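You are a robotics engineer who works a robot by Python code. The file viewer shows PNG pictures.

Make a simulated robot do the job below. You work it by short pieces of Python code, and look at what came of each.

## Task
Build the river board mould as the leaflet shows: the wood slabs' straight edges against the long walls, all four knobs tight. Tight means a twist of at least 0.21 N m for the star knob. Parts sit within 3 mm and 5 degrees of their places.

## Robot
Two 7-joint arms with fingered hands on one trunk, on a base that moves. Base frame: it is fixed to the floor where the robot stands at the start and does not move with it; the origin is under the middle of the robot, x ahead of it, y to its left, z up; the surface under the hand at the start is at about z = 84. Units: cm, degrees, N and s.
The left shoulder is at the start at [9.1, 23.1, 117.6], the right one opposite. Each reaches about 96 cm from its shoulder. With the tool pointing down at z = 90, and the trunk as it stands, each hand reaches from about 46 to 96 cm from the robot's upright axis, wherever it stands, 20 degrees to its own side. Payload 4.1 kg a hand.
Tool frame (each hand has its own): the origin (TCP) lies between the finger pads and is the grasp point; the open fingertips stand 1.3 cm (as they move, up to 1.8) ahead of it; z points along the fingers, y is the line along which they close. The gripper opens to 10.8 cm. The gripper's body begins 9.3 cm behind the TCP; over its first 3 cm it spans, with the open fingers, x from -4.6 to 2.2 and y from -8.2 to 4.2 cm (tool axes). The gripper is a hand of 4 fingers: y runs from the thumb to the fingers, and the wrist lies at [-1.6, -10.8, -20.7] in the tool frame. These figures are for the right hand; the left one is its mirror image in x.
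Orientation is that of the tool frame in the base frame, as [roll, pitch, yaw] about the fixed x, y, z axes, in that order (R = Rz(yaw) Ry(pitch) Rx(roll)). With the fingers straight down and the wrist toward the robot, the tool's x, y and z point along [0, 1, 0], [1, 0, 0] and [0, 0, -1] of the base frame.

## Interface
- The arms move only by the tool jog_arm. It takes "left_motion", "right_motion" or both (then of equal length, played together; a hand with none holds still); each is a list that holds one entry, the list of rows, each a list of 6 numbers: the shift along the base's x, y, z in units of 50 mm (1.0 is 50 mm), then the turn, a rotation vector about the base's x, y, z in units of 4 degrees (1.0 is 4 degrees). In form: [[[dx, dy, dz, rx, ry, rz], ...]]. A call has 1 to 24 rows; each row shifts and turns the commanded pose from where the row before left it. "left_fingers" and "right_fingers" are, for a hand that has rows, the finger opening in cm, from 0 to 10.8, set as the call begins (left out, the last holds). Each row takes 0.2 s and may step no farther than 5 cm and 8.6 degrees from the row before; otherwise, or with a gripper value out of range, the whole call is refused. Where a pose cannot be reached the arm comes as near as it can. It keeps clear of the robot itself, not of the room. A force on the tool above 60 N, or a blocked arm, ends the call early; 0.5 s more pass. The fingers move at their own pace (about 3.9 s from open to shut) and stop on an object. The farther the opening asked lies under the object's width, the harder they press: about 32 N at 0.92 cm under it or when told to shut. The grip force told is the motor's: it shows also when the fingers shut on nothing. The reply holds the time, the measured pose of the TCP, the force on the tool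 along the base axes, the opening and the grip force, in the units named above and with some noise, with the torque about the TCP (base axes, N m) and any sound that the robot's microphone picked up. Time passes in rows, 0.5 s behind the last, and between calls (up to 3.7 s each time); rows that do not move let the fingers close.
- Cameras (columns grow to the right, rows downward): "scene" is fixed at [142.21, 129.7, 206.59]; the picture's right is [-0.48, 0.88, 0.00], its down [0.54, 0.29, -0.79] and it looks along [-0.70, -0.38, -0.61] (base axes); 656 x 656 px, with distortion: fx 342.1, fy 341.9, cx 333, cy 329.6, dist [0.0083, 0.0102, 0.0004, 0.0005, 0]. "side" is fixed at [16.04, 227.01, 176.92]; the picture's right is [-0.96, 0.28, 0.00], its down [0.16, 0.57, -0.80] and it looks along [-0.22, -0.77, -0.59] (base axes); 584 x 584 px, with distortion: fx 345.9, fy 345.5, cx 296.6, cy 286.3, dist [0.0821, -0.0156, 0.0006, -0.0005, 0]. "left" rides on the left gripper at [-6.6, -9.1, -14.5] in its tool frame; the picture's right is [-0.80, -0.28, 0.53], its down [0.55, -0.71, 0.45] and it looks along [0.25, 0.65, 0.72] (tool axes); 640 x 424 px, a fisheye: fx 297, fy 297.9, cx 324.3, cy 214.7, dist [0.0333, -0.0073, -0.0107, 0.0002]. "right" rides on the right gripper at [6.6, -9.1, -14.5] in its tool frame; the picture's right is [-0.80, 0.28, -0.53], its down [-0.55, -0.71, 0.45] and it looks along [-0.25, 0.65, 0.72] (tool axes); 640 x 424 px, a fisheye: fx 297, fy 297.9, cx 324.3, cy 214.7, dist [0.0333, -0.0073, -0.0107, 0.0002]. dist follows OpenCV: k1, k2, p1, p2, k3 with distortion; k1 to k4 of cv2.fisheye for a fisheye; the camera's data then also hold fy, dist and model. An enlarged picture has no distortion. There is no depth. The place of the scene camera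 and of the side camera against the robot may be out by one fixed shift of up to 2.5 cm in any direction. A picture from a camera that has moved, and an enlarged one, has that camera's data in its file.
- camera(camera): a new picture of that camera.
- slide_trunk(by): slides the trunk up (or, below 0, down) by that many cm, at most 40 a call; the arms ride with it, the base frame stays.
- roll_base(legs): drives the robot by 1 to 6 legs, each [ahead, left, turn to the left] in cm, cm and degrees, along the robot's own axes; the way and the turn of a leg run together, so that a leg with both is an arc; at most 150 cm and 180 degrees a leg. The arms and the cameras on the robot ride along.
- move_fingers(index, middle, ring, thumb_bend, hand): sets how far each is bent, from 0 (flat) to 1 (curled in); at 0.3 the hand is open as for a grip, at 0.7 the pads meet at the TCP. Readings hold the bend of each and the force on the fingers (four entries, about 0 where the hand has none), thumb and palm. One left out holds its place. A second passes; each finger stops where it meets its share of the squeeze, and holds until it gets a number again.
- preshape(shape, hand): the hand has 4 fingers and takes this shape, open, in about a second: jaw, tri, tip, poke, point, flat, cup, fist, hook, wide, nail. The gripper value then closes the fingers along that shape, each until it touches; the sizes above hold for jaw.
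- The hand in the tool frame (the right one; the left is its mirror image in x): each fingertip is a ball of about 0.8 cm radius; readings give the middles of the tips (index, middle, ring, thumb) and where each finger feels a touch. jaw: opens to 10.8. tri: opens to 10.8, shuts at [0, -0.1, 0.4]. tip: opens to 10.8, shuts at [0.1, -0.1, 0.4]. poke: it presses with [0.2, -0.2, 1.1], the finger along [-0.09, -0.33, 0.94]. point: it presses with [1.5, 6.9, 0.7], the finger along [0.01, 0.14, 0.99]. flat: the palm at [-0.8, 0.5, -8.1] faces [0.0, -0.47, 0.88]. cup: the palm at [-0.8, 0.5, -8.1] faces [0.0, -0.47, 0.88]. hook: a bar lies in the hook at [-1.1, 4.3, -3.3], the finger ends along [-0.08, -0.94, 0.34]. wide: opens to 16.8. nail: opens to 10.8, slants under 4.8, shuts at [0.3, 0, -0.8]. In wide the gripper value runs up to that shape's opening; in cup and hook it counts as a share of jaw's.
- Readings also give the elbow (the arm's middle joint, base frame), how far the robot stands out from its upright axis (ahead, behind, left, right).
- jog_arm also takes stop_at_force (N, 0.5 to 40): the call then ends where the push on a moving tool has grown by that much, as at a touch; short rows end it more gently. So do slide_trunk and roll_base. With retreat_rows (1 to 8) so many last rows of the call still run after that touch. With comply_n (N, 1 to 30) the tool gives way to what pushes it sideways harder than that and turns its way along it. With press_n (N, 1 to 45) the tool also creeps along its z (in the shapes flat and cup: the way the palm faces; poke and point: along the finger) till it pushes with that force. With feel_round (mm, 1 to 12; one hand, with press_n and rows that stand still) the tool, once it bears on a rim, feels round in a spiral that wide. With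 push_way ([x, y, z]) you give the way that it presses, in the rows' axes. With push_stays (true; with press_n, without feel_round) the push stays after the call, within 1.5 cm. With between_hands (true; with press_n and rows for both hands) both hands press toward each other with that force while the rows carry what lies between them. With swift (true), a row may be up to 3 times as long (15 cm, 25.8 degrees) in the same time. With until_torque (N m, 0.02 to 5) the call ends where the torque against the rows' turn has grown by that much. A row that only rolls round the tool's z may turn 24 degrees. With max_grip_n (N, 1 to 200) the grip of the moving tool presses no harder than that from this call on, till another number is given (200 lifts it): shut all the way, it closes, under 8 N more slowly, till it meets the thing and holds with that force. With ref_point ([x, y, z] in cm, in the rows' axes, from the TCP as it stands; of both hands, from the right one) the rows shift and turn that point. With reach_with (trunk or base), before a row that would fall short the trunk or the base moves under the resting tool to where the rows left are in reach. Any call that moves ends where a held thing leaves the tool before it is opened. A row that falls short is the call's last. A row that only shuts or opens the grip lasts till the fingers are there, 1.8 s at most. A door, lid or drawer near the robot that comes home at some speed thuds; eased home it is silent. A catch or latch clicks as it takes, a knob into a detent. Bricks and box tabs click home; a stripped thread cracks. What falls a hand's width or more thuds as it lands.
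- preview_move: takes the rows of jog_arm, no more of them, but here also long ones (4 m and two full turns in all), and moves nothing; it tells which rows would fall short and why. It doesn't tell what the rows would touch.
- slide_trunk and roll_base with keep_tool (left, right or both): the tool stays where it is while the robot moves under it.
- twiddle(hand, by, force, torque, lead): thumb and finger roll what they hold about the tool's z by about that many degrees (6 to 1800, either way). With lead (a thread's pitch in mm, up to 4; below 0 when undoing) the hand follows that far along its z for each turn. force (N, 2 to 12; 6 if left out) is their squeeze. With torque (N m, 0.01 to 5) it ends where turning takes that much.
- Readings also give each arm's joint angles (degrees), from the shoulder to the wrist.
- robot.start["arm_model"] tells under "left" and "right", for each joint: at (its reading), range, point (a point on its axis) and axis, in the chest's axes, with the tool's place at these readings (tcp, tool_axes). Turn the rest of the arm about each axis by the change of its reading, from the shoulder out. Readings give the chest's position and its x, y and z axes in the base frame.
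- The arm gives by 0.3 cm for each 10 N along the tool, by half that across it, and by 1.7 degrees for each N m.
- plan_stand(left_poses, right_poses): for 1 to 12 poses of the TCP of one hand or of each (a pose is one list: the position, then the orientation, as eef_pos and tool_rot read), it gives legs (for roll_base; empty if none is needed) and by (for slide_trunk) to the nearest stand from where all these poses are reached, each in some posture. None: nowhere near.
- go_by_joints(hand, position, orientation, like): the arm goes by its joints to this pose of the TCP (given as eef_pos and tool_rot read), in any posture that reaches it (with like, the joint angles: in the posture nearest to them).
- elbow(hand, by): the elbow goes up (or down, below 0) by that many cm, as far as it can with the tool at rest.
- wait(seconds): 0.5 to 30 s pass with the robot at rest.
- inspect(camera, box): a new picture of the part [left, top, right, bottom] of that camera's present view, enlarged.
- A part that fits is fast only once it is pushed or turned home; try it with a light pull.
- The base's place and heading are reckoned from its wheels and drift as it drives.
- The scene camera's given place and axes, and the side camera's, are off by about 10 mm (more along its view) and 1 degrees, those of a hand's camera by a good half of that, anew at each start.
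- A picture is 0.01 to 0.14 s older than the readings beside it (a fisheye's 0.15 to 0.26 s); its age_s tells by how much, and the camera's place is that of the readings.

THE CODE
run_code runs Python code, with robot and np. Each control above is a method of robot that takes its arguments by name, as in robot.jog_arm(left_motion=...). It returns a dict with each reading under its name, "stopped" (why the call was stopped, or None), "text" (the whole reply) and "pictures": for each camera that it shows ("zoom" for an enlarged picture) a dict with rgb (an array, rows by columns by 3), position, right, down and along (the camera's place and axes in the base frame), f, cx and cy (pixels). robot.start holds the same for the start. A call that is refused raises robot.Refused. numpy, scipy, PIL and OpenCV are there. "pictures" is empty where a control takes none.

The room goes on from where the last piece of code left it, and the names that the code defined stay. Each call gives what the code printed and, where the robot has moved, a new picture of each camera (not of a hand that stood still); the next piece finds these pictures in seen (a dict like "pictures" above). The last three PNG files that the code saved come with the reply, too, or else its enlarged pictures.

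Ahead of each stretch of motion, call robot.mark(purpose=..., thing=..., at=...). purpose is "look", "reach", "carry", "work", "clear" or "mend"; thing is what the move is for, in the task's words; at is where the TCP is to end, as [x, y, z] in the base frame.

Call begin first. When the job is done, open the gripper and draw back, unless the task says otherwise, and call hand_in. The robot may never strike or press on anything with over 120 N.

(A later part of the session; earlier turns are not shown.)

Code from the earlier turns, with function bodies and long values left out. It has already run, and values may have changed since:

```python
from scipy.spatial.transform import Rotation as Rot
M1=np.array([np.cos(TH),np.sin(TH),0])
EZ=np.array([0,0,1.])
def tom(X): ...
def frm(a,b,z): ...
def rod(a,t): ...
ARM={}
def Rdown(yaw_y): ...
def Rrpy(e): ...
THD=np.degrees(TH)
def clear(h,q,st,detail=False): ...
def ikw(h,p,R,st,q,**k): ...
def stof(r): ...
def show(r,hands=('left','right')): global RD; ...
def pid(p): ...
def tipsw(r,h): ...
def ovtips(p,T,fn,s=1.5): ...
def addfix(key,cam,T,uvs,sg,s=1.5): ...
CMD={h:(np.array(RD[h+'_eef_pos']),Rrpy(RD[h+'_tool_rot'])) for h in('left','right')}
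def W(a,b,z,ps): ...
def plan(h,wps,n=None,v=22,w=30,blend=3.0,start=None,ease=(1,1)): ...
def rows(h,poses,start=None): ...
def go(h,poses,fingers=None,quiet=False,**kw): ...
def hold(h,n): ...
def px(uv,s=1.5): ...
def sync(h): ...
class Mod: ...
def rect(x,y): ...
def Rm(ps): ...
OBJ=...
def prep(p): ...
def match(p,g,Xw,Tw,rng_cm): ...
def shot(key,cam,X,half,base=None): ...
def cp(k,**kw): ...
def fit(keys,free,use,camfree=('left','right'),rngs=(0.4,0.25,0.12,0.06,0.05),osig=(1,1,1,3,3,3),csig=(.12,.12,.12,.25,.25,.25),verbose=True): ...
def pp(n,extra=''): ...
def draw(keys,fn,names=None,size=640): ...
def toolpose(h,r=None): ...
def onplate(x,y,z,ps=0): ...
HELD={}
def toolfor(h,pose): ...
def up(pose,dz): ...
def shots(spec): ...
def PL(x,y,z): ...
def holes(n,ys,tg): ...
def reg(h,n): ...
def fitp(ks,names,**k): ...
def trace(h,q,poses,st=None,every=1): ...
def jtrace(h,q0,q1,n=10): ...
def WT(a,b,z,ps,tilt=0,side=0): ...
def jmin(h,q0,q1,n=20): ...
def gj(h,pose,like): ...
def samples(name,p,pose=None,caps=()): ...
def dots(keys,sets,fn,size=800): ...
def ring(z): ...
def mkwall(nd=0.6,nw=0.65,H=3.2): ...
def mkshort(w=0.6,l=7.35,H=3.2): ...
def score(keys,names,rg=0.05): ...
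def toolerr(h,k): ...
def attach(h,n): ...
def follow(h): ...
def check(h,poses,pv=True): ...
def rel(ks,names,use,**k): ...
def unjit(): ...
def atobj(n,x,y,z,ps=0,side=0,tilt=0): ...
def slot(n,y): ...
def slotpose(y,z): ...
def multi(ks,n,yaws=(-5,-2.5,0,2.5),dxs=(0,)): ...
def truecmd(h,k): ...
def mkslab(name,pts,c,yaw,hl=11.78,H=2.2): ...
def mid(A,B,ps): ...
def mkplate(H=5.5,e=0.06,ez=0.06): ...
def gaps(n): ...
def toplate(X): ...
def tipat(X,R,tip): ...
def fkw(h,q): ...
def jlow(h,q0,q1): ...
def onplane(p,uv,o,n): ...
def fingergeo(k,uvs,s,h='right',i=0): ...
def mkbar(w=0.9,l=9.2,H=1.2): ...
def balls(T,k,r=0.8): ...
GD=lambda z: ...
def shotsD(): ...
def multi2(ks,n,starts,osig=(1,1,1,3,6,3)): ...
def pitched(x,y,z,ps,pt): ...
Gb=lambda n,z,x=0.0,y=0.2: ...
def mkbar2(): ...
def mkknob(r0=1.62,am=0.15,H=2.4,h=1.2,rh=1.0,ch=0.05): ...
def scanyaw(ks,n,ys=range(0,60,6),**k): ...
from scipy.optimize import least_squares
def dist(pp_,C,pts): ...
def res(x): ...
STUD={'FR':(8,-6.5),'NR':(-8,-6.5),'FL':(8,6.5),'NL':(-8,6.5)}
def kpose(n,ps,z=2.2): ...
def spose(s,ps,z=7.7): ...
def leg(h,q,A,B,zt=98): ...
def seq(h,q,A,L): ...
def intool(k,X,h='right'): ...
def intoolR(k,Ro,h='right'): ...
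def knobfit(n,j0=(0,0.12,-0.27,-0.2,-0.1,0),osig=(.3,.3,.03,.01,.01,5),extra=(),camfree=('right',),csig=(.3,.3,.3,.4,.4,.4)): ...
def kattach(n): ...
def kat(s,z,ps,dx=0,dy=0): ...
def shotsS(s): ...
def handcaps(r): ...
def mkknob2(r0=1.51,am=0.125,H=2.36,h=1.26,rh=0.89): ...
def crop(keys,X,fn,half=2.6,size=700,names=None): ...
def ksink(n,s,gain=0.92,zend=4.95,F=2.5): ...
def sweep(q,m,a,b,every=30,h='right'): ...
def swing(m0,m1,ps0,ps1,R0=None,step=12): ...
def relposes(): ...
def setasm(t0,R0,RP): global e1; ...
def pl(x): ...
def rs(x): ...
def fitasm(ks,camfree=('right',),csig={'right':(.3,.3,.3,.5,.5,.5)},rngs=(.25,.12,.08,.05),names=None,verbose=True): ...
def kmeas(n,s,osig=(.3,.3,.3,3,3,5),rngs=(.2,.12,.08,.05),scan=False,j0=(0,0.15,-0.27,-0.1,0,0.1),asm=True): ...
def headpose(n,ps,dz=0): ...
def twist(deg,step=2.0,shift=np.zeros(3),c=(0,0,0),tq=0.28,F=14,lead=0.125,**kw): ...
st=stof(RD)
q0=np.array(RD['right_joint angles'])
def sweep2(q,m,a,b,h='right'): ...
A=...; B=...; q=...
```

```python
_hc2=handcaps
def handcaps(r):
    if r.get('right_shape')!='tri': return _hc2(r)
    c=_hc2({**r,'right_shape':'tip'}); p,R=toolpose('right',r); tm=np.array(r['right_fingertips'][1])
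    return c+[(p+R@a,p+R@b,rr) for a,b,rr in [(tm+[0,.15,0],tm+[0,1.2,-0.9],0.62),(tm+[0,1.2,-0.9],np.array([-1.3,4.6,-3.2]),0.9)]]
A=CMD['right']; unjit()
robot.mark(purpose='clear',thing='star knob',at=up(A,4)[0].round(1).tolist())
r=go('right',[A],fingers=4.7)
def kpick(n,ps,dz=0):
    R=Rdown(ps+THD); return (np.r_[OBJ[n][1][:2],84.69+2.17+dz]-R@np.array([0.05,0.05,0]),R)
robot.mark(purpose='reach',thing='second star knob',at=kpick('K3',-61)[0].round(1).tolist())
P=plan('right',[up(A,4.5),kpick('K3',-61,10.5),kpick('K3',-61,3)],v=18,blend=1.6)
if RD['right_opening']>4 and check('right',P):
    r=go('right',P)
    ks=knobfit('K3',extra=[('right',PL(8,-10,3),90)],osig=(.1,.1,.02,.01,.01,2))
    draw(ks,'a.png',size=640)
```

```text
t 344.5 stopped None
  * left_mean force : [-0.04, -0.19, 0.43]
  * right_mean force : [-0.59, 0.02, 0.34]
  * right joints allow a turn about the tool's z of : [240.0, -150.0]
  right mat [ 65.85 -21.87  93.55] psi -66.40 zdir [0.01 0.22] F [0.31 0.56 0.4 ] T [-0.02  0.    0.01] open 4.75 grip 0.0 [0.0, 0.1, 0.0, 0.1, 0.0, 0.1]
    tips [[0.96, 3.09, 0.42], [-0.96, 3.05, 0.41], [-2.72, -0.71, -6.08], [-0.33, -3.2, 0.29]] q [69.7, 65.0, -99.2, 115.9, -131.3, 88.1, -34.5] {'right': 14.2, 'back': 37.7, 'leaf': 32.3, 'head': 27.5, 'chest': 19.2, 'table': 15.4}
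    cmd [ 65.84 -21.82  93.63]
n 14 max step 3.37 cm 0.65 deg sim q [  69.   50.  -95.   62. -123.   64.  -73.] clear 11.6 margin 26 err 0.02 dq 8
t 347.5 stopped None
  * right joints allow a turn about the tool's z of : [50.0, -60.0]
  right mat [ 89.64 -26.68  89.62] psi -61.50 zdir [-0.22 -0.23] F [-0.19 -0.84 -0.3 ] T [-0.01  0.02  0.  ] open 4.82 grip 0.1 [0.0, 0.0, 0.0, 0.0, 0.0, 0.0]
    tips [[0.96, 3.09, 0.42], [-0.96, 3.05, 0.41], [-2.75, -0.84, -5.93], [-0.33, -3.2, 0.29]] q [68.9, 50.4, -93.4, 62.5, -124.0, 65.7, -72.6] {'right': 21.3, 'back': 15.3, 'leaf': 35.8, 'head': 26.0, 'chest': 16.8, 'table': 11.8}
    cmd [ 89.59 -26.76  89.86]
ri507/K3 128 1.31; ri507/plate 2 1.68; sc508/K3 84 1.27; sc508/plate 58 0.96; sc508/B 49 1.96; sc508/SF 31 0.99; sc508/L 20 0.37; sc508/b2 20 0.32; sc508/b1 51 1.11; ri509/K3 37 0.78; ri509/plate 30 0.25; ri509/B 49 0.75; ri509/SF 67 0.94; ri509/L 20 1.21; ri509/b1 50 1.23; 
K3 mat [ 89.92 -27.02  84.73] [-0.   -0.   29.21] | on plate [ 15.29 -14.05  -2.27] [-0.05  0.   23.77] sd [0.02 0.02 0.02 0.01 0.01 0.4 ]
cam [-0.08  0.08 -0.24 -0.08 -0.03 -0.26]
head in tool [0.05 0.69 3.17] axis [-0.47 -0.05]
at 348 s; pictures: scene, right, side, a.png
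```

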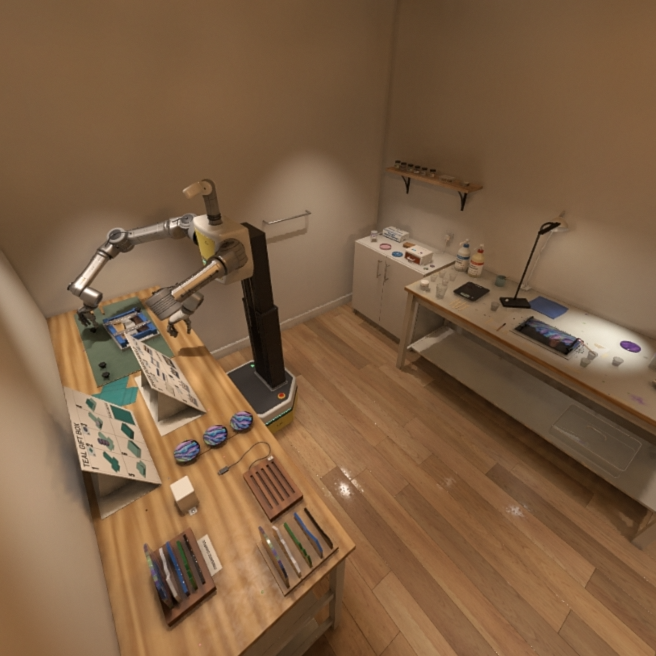

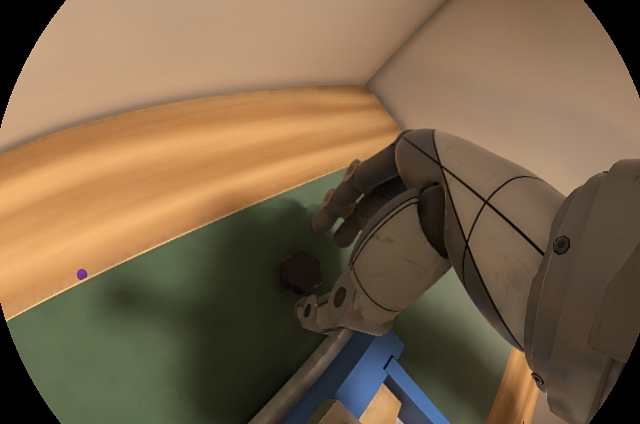

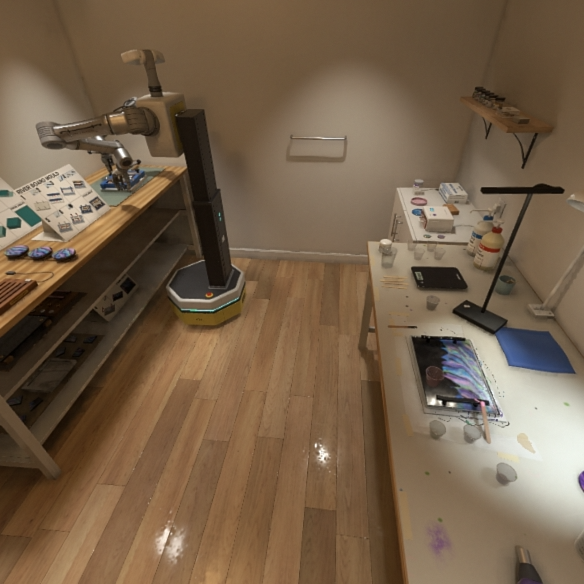

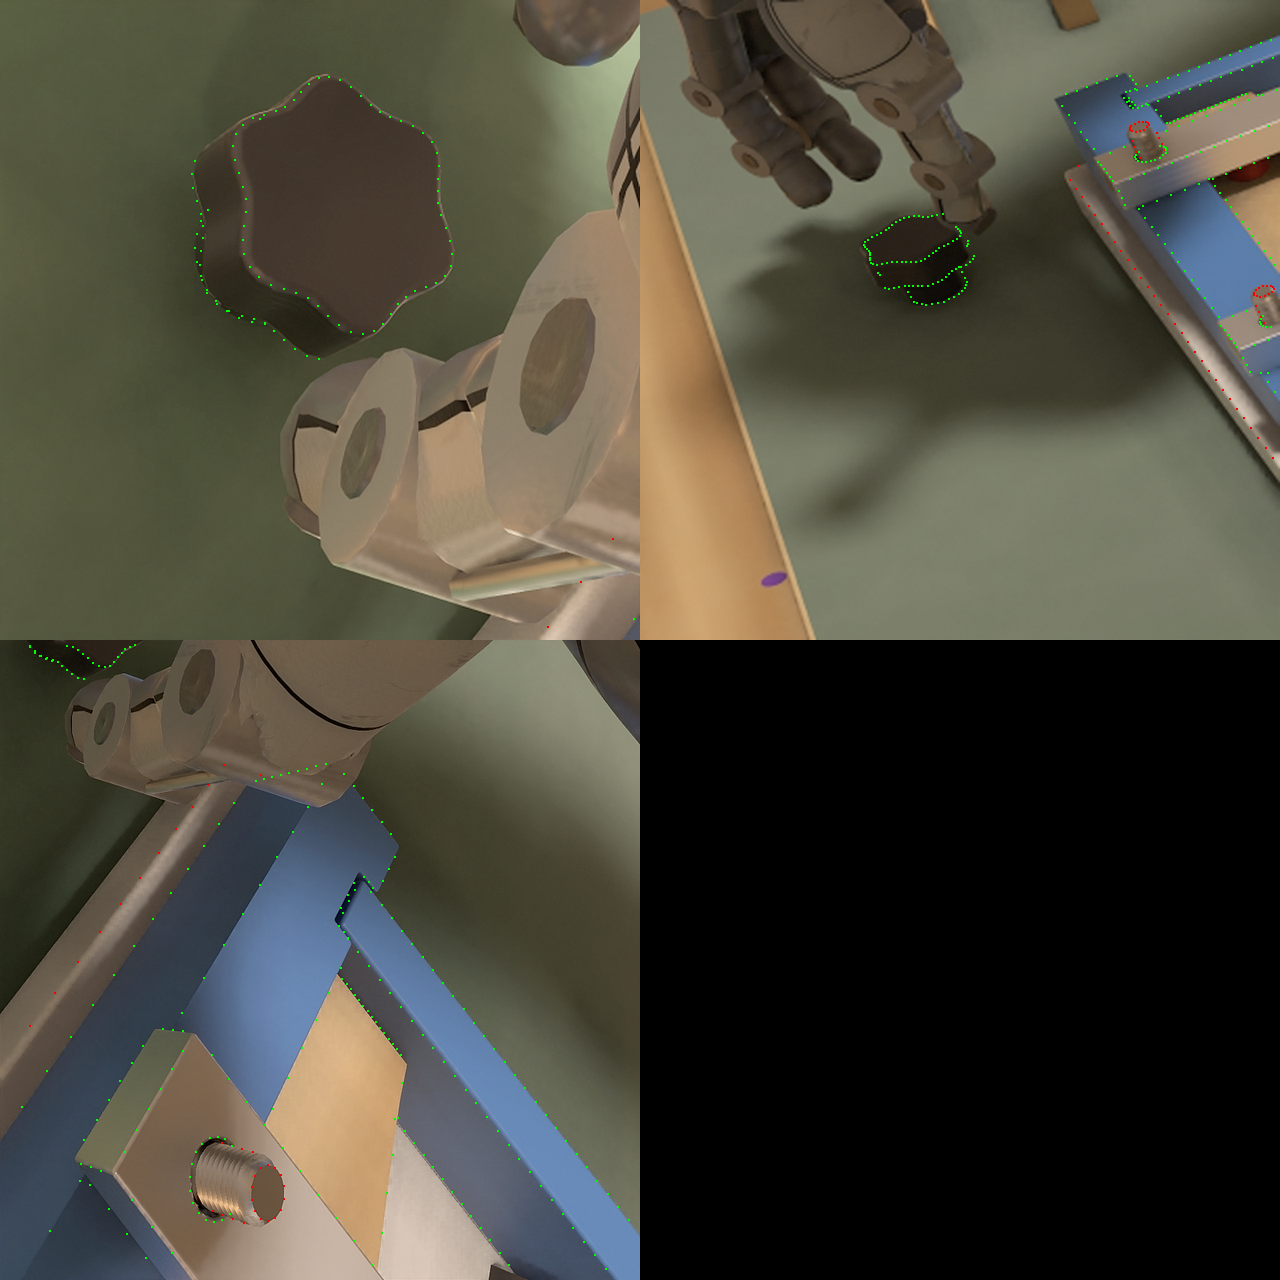

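```python
def kgrab(n):
    c=intool(ks[0],OBJ[n][1]+EZ*1.8); A=CMD['right']; d=A[1]@np.array([c[0]-0.08,c[1]-0.38,0])*0.85
    r=go('right',plan('right',[(A[0]+d-EZ*1.3,A[1]),(A[0]+d-EZ*(c[2]-0.45),A[1])],v=5,blend=0.4),stop_at_force=3)
    if r['stopped']: return False
    r=go('right',hold('right',1),fingers=0,max_grip_n=10)
    f=r['right_finger forces']; return min(f[0],f[1])>1 and f[4]>5
def kattach(n):
    p,R=toolpose('right'); tc=RD['right_touch']; T=np.array([tc[0],tc[1],tc[3]])[:,:2]
    c=least_squares(lambda c:np.r_[np.linalg.norm(T-c,axis=1)-1.55,(c[0]-T[:,0].mean())*.5],[0,0]).x
    CMD['right']=(p,CMD['right'][1]); HELD['right']=(n,np.array([c[0],c[1],p[2]-84.69]),CMD['right'][1].T@OBJ[n][2]); print(HELD['right'][1])
if kgrab('K3'):
    kattach('K3'); A=CMD['right']; Bh=kat('FR',6.3,-15)
    robot.mark(purpose='carry',thing='second star knob',at=kat('FR',4.85,-15)[0].round(1).tolist())
    P=plan('right',[up(A,10),up(Bh,1.5),Bh],v=18,w=36,blend=1.8)
    if check('right',P):
        r=go('right',P); follow('right')
        ks=kmeas('K3','FR',osig=(.4,.4,.4,3,3,8),rngs=(.35,.2,.12,.08,.05),scan=True)
```

```text
t 349.4 stopped None
  * right joints allow a turn about the tool's z of : [50.0, -60.0]
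  right mat [ 89.65 -26.98  87.02] psi -61.50 zdir [-0.18 -0.1 ] F [-0.19  1.22 -0.1 ] T [-0.01 -0.    0.03] open 4.82 grip 0.1 [0.0, 0.0, 0.1, 0.0, 0.0, 0.0]
    tips [[0.96, 3.09, 0.42], [-0.96, 3.05, 0.41], [-2.75, -0.84, -5.93], [-0.33, -3.2, 0.29]] q [66.8, 48.1, -93.5, 58.6, -124.7, 63.4, -72.9] {'right': 22.1, 'back': 15.3, 'leaf': 36.0, 'head': 26.1, 'chest': 16.4, 'table': 9.1}
    cmd [ 89.69 -27.01  87.14]
t 351.3 stopped None
  * left_mean force : [-0.09, 0.23, 0.01]
  * right_mean force : [0.06, 0.05, 0.29]
  * right_touch : [[0.78, 1.37, 0.38], [-0.58, 1.26, 0.37], None, [-0.09, -1.6, 0.28]]
  * right joints allow a turn about the tool's z of : [50.0, -60.0]
  right mat [ 89.65 -26.98  87.01] psi -61.50 zdir [-0.18 -0.1 ] F [ 0.48 -0.12 -0.4 ] T [-0.03 -0.    0.03] open 2.61 grip 10.4 [4.2, 4.6, 0.0, 0.1, 8.6, 0.0]
    tips [[0.88, 2.04, 0.37], [-0.94, 1.85, 0.43], [-2.7, -0.73, -6.55], [-0.1, -2.18, 0.37]] q [66.8, 48.1, -93.5, 58.6, -124.8, 63.4, -72.9] {'right': 22.1, 'back': 15.3, 'leaf': 36.1, 'head': 26.1, 'chest': 16.4, 'table': 9.1}
    cmd [ 89.69 -27.01  87.14]
[ 0.14 -0.07  2.32]
n 13 max step 3.55 cm 7.16 deg sim q [  74.   67.  -97.   97. -135.   48.  -92.] clear 8.9 margin 29 err 0.01 dq 6
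t 354.4 stopped None
  * right_touch : [[0.84, 1.43, 0.35], [-0.6, 1.28, 0.4], None, [-0.13, -1.56, 0.3]]
  * right joints allow a turn about the tool's z of : [310.0, -30.0]
  right mat [ 82.08 -20.23  95.72] psi -15.50 zdir [-0.19  0.05] F [-0.65 -0.27 -0.2 ] T [ 0.02 -0.01  0.02] open 2.37 grip 10.4 [4.4, 4.5, 0.0, 0.1, 8.8, 0.0]
    tips [[0.87, 1.9, 0.4], [-0.94, 1.85, 0.43], [-2.67, -0.52, -7.1], [-0.1, -2.18, 0.37]] q [74.5, 67.3, -98.1, 97.2, -134.8, 49.1, -90.8] {'right': 13.9, 'back': 21.5, 'leaf': 32.3, 'head': 27.0, 'chest': 19.3, 'table': 17.7}
    cmd [ 81.99 -20.36  95.63]
mould moved [-0.   -0.02] 0.02 now [ 73.38 -14.51  87.02] 5.47 score 0.752 [array([-0.12,  0.15, -0.18, -0.06, -0.06, -0.13])]
K3 mat [ 82.1  -19.97  93.38] [ 1.21  1.72 74.28] | on plate [ 8.16 -6.27  6.37] [ 1.18  1.76 68.81] [0.988, 0.977, 0.975, 0.977, 0.979, 0.987]
K3 mat [ 82.08 -19.97  93.4 ] [ 0.83  2.15 74.05] | on plate [ 8.15 -6.27  6.39] [ 0.79  2.19 68.59] 0.82
head in tool [0.24 0.25 0.5 ] axis [1.97 0.56]
at 354 s; pictures: scene, right, side, a.png
```

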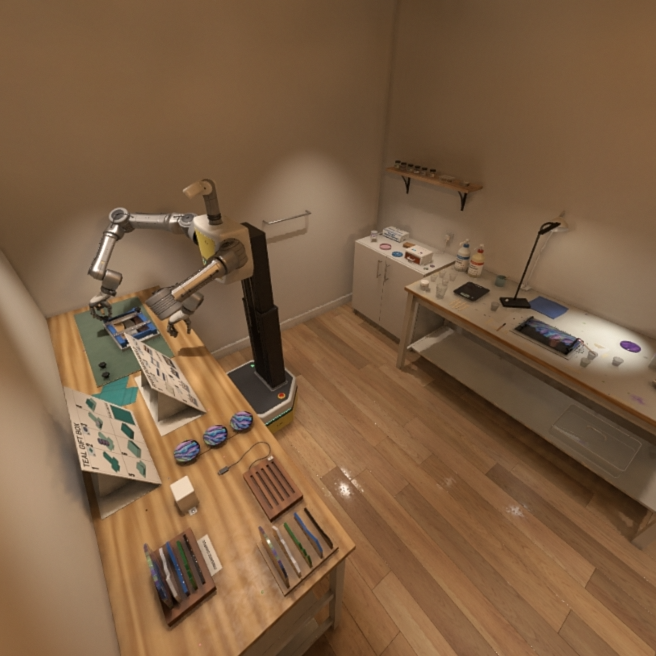

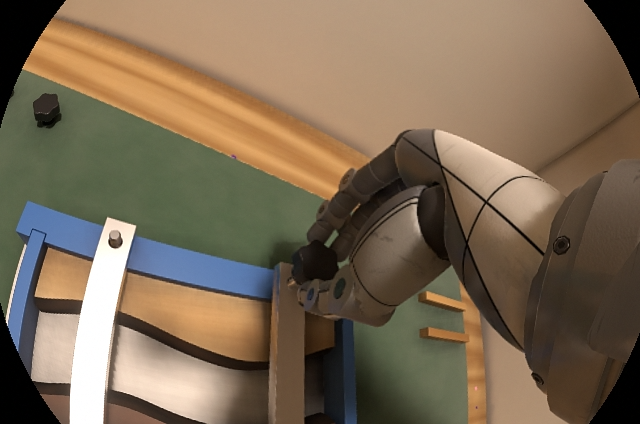

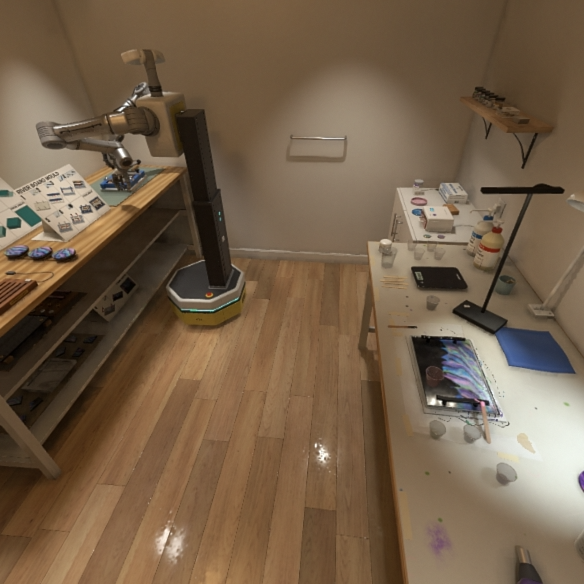

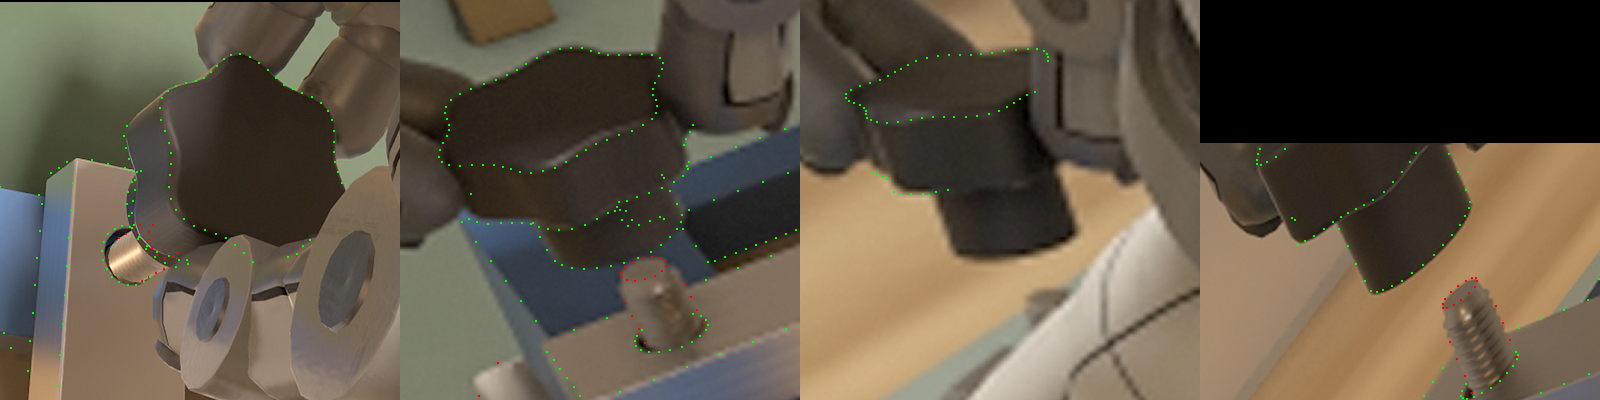

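```python
r=ksink('K3','FR',zend=4.65,F=3.5)
ks=kmeas('K3','FR')
```

```text
t 357.0 stopped stopped in row 10 (right hand): the force on the tool changed by as much as was asked; the commanded pose now lies on the row's line, as far along as the tool got
  * right_touch : [[0.75, 1.44, 0.43], [-0.67, 1.27, 0.38], None, [-0.13, -1.53, 0.33]]
  * right joints allow a turn about the tool's z of : [310.0, -30.0]
  * stopped in row 10 (right hand) : the force on the tool changed by as much as was asked; the commanded pose now lies on the row's line, as far along as the tool got
  right mat [ 82.05 -20.49  94.13] psi -15.60 zdir [ 0.19 -0.05] F [ 0.85 -0.73  1.6 ] T [-0.01 -0.04  0.03] open 2.44 grip 10.1 [5.0, 4.2, 0.0, 0.0, 8.6, 0.0]
    tips [[0.87, 1.9, 0.4], [-0.97, 1.72, 0.38], [-2.67, -0.52, -7.1], [-0.1, -2.18, 0.37]] q [72.7, 66.4, -98.0, 96.4, -137.3, 48.6, -89.2] {'right': 14.0, 'back': 21.7, 'leaf': 32.5, 'head': 27.2, 'chest': 19.3, 'table': 16.0}
    cmd [ 82.05 -20.49  94.13]
z by reading 4.8046562587479755
mould moved [0.02 0.01] -0.05 now [ 73.39 -14.5   87.02] 5.42 score 0.759 [array([-0.26, -0.  , -0.25, -0.26,  0.01, -0.13])]
K3 mat [ 81.97 -20.18  91.89] [ 1.01  1.01 73.8 ] | on plate [ 8.   -6.46  4.88] [ 0.98  1.04 68.39] 0.752
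head in tool [0.04 0.15 0.45] axis [0.44 0.9 ]
at 357 s; pictures: scene, right, side, a.png
```

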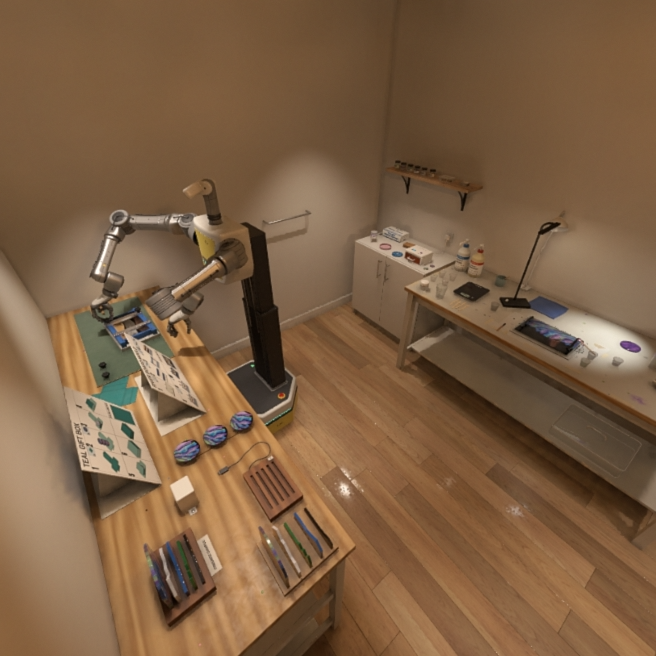

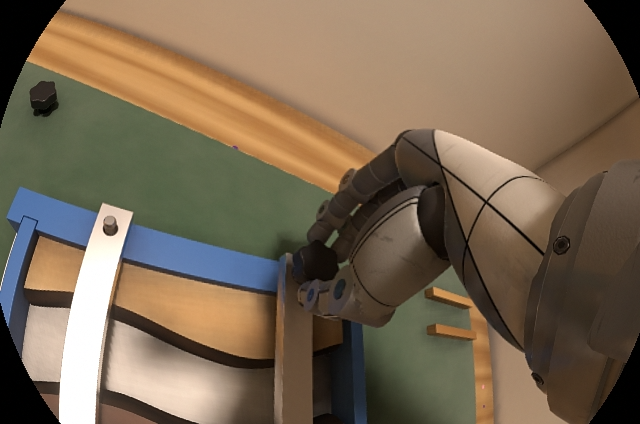

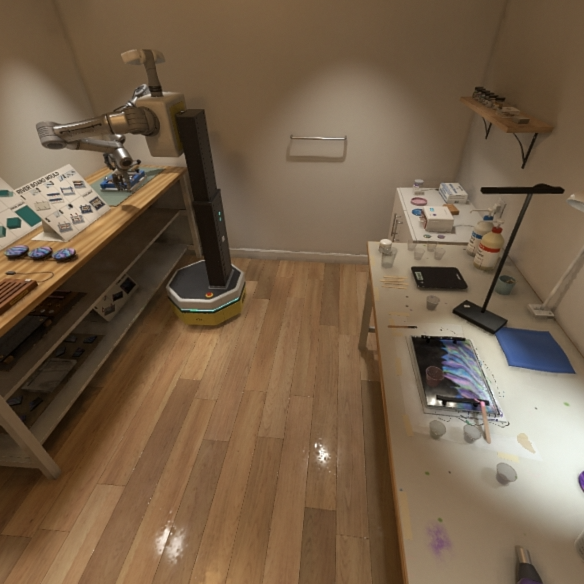

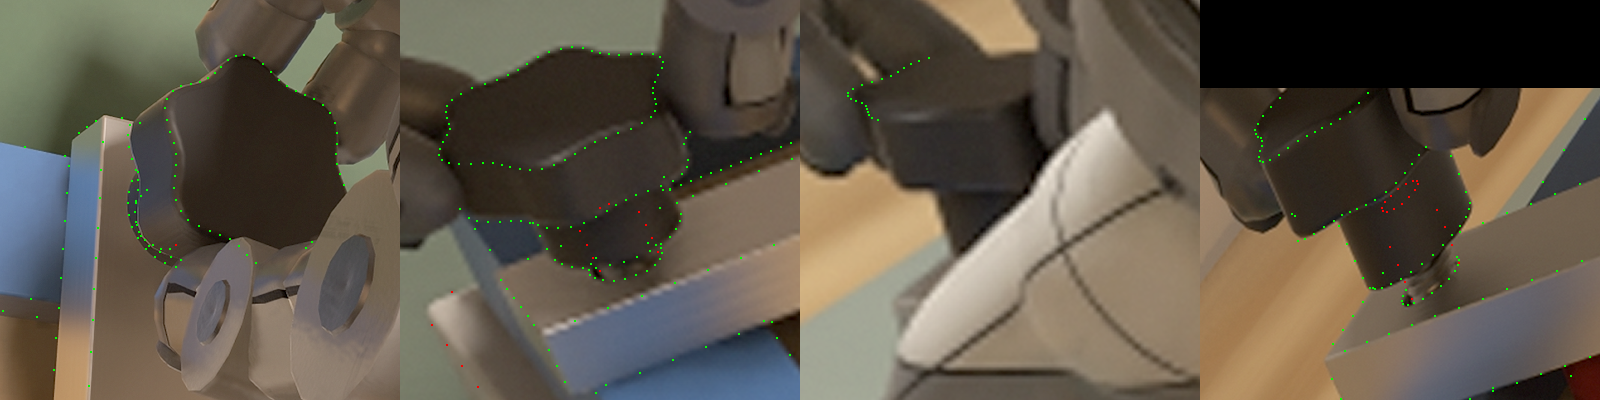

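```python
def psi(r=None):
    R=Rrpy((r or RD)['right_tool_rot']); p=np.degrees(np.arctan2(R[1,1],R[0,1]))-THD; return (p+310)%360-310
def prof(deg,n): sp=np.minimum(1,np.minimum((np.arange(n)+0.9)/2.4,(np.arange(n)[::-1]+0.7)/2.4)); return sp/sp.sum()*deg
def turn(deg,n=24,tq=0.15,comply=3,c=(0.08,-0.05,0),**kw):
    p,R=toolpose('right'); rw=[[0,0,0,0,0,-d/4] for d in prof(deg,n)]
    a=dict(right_motion=[rw],until_torque=tq,ref_point=(R@np.array(c)).round(3).tolist(),**kw)
    if comply: a['comply_n']=comply
    p0=psi(); r=robot.jog_arm(**a); show(r,('right',)); sync('right'); print('turned',p0-psi()); return r,p0-psi()
print(robot.preview_move(right_motion=[[[0,0,0,0,0,-d/4] for d in prof(240,24)]])['text'][:200])
robot.mark(purpose='work',thing='second star knob',at=up(CMD['right'],-0.5)[0].round(1).tolist())
try:
    r,TOT=turn(240)
    OBJ['K3'][1]=PL(*STUD['FR'],4.8)
    ks=kmeas('K3','FR',scan=True,j0=(0.1,0.3,-0.29,0.1,-0.1,0.08))
except robot.Refused as e: print('refused',e)
```

```text
every row is in reach
right fingertips at the last pose, as now bent (base frame): [[67.1, -48.6, 93.8], [68.9, -49.0, 93.8], [70.3, -51.5, 101.3], [67.5, -52.8, 93.9]]
t 362.3 stopped None
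  * right_touch : [[0.9, 1.32, 0.36], [-0.64, 1.15, 0.42], None, [-0.13, -1.55, 0.27]]
  * right joints allow a turn about the tool's z of : [70.0, -270.0]
  right mat [ 82.17 -20.1   94.  ] psi 104.30 zdir [-0.65 -0.27] F [ 4.97 -0.74  0.4 ] T [-0.04 -0.03  0.04] open 2.46 grip 10.0 [3.3, 3.3, 0.0, 0.1, 8.6, 0.0]
    tips [[1.01, 1.93, 0.41], [-0.97, 1.72, 0.38], [-2.67, -0.52, -7.1], [-0.1, -2.18, 0.37]] q [47.2, 49.5, -49.7, 47.2, -71.0, 84.1, 72.8] {'right': 18.1, 'back': 16.5, 'leaf': 37.7, 'head': 29.7, 'chest': 17.1, 'table': 15.7}
turned 240.09877829867617
mould moved [-0.04  0.04] -0.01 now [ 73.35 -14.46  87.02] 5.41 score 0.708 [array([ 0.12,  0.09, -0.11,  0.21, -0.32, -0.24])]
K3 mat [ 81.94 -20.18  91.78] [-0.57  0.46 78.42] | on plate [ 8.01 -6.5   4.77] [-0.6   0.5  73.01] [0.882, 0.877, 0.862, 1.092, 1.175, 0.892]
K3 mat [ 81.94 -20.18  91.8 ] [-1.    1.45 77.78] | on plate [ 8.01 -6.5   4.79] [-1.03  1.49 72.37] 0.666
head in tool [0.25 0.08 0.5 ] axis [1.02 1.52]
at 362 s; pictures: scene, right, side, a.png
```

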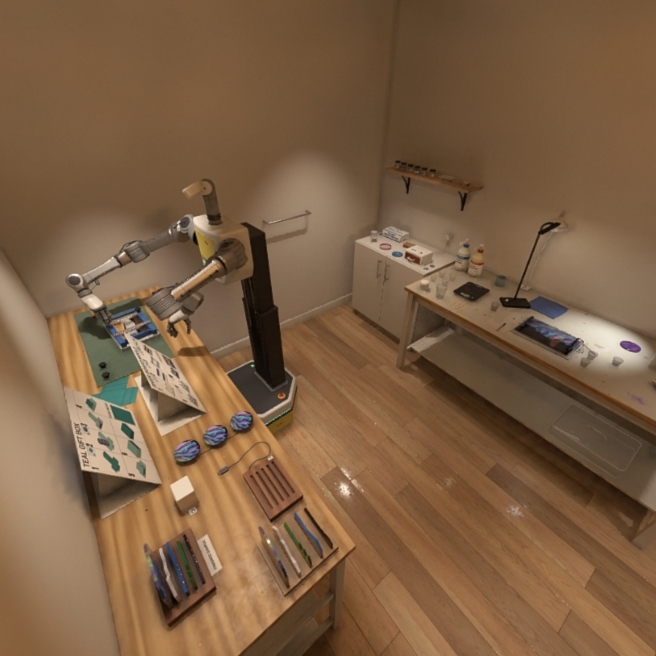

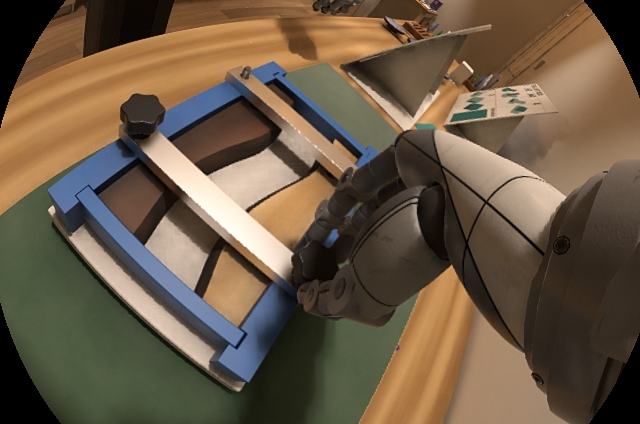

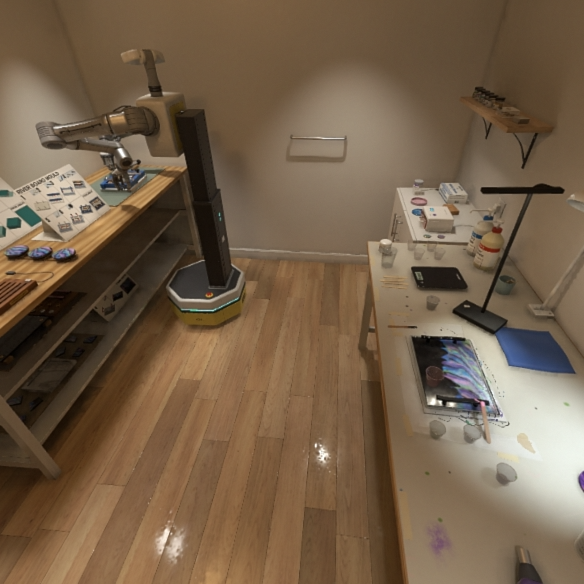

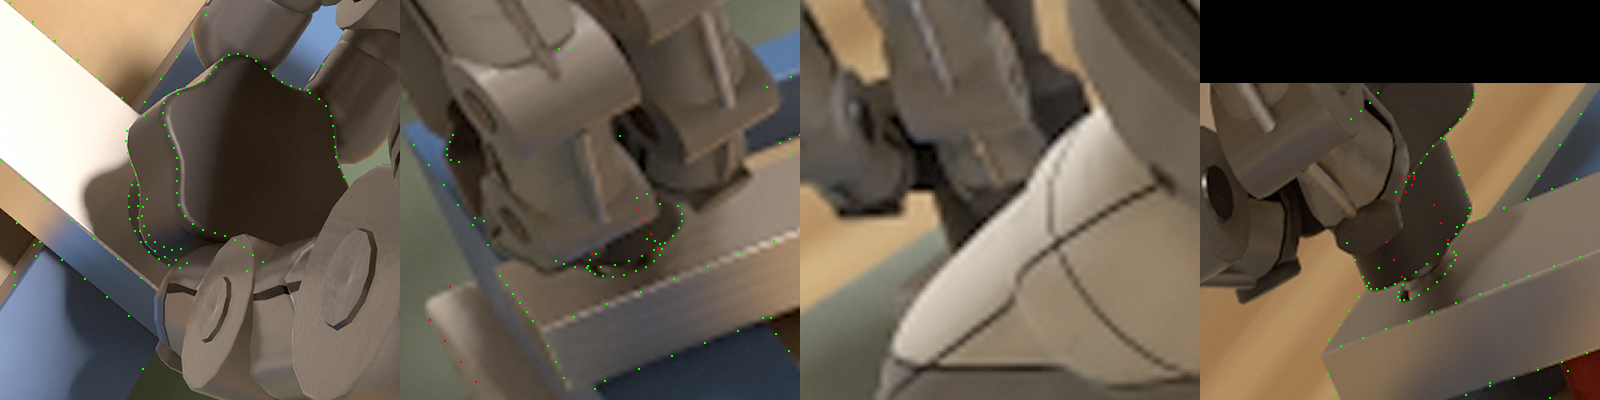

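```python
def back(Pt,ps,op=4.4):
    p,R=toolpose('right'); deg=ps-psi(); n=max(5,min(21,int(np.ceil(deg/15))+4))
    sp=np.minimum(1,np.minimum((np.arange(n)+0.6)/2.6,(np.arange(n)[::-1]+0.5)/4.5)); d=sp/sp.sum()*deg
    E=np.degrees(Rot.from_matrix(Rdown(ps+THD)@(rod(EZ,np.radians(deg))@R).T).as_rotvec()); small=[i for i in range(n) if d[i]<8.0 and i>n/2]
    rw=[[0]*6]*3+[([*((Pt-p)/5/len(small)),*((E/len(small)+EZ*d[i])/4)] if i in small else [0,0,0,0,0,d[i]/4]) for i in range(n)]
    r=robot.jog_arm(right_motion=[[[float(v) for v in x] for x in rw]],right_fingers=op); show(r,('right',)); CMD['right']=(Pt,Rdown(ps+THD)); return r
def shut(N):
    r=robot.jog_arm(right_motion=[[[0]*6]],right_fingers=0,max_grip_n=N,comply_n=2); show(r,('right',)); sync('right'); return r
def homepos(s,zk,ps,off=(0,0)): return PL(*STUD[s],zk+2.22)-Rdown(ps+THD)@np.array([0.08,-0.05,0])+frm(off[0],off[1],0)
print(tom(homepos('FR',4.88,-15.6)))
r=back(homepos('FR',4.88-TOT/360*0.125,-15.6,(0.1,-0.15)),-15.6)
c=(PL(*STUD['FR'],0)+frm(0.1,-0.15,0)-toolpose('right')[0])@toolpose('right')[1]; print('stud in tool',c)
if not r['stopped'] and np.hypot(*c[:2])<0.5:
    r=shut(10)
    r,d=turn(240); TOT+=d
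    OBJ['K3'][1]=PL(*STUD['FR'],4.88-TOT/360*0.125)
    ks=kmeas('K3','FR',scan=True,j0=(0.1,0.3,-0.29,0.1,-0.1,0.08))
```

```text
[ 81.96 -20.27  94.11]
t 369.2 stopped None
  * right joints allow a turn about the tool's z of : [310.0, -30.0]
  right mat [ 81.96 -20.39  94.13] psi -15.50 zdir [-0.06 -0.6 ] F [ 0.35 -0.07 -0.7 ] T [ 0.01 -0.03 -0.04] open 4.41 grip 0.0 [0.0, 0.0, 0.0, 0.1, 0.0, 0.0]
    tips [[0.95, 2.84, 0.47], [-0.92, 2.91, 0.41], [-2.69, -0.7, -6.0], [-0.3, -2.99, 0.32]] q [73.6, 65.9, -99.2, 96.4, -137.2, 49.0, -88.6] {'right': 14.4, 'back': 21.8, 'leaf': 32.3, 'head': 27.0, 'chest': 19.2, 'table': 16.0}
stud in tool [0.16 0.04 7.12]
t 370.9 stopped None
  * right_touch : [[0.9, 1.44, 0.27], [-0.62, 1.34, 0.39], None, [-0.11, -1.55, 0.28]]
  * right joints allow a turn about the tool's z of : [310.0, -30.0]
  right mat [ 82.13 -20.43  94.14] psi -15.60 zdir [ 0.06 -0.54] F [-0.38 -1.68  0.2 ] T [ 0.   -0.01 -0.01] open 2.6 grip 9.7 [3.6, 3.9, 0.0, 0.1, 8.8, 0.0]
    tips [[0.91, 2.03, 0.29], [-0.96, 1.7, 0.41], [-2.64, -0.7, -6.49], [-0.05, -2.06, 0.28]] q [73.6, 65.9, -99.2, 96.3, -137.1, 48.9, -88.6] {'right': 14.4, 'back': 21.7, 'leaf': 32.3, 'head': 27.0, 'chest': 19.2, 'table': 16.0}
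t 376.3 stopped None
  * right_touch : [[0.8, 1.42, 0.36], [-0.67, 1.38, 0.37], None, [-0.07, -1.49, 0.29]]
  * right joints allow a turn about the tool's z of : [70.0, -270.0]
  right mat [ 82.18 -20.27  94.08] psi 104.30 zdir [-0.1  -0.02] F [ 3.54  1.37 -0.1 ] T [0.03 0.01 0.07] open 2.39 grip 10.3 [4.0, 4.8, 0.0, 0.0, 8.1, 0.1]
    tips [[0.92, 2.03, 0.42], [-0.96, 1.7, 0.41], [-2.67, -0.44, -7.07], [-0.05, -2.06, 0.28]] q [47.3, 50.2, -51.1, 47.7, -69.5, 83.0, 72.2] {'right': 17.8, 'back': 16.7, 'leaf': 37.9, 'head': 29.8, 'chest': 17.3, 'table': 15.9}
turned 240.10174531418784
mould moved [ 0.02 -0.02] -0.03 now [ 73.37 -14.47  87.02] 5.38 score 0.686 [array([ 0.03, -0.03, -0.03, -0.23, -0.12, -0.2 ])]
K3 mat [ 81.97 -20.19  91.69] [-0.87 -0.06 79.92] | on plate [ 8.03 -6.5   4.69] [-0.9  -0.01 74.54] [0.787, 0.797, 0.794, 1.225, 1.214, 0.838]
K3 mat [ 81.97 -20.21  91.7 ] [-0.98  0.83 79.61] | on plate [ 8.03 -6.51  4.69] [-1.01  0.87 74.23] 0.719
head in tool [0.22 0.2  0.59] axis [0.52 0.87]
at 376 s; pictures: scene, side, a.png
```

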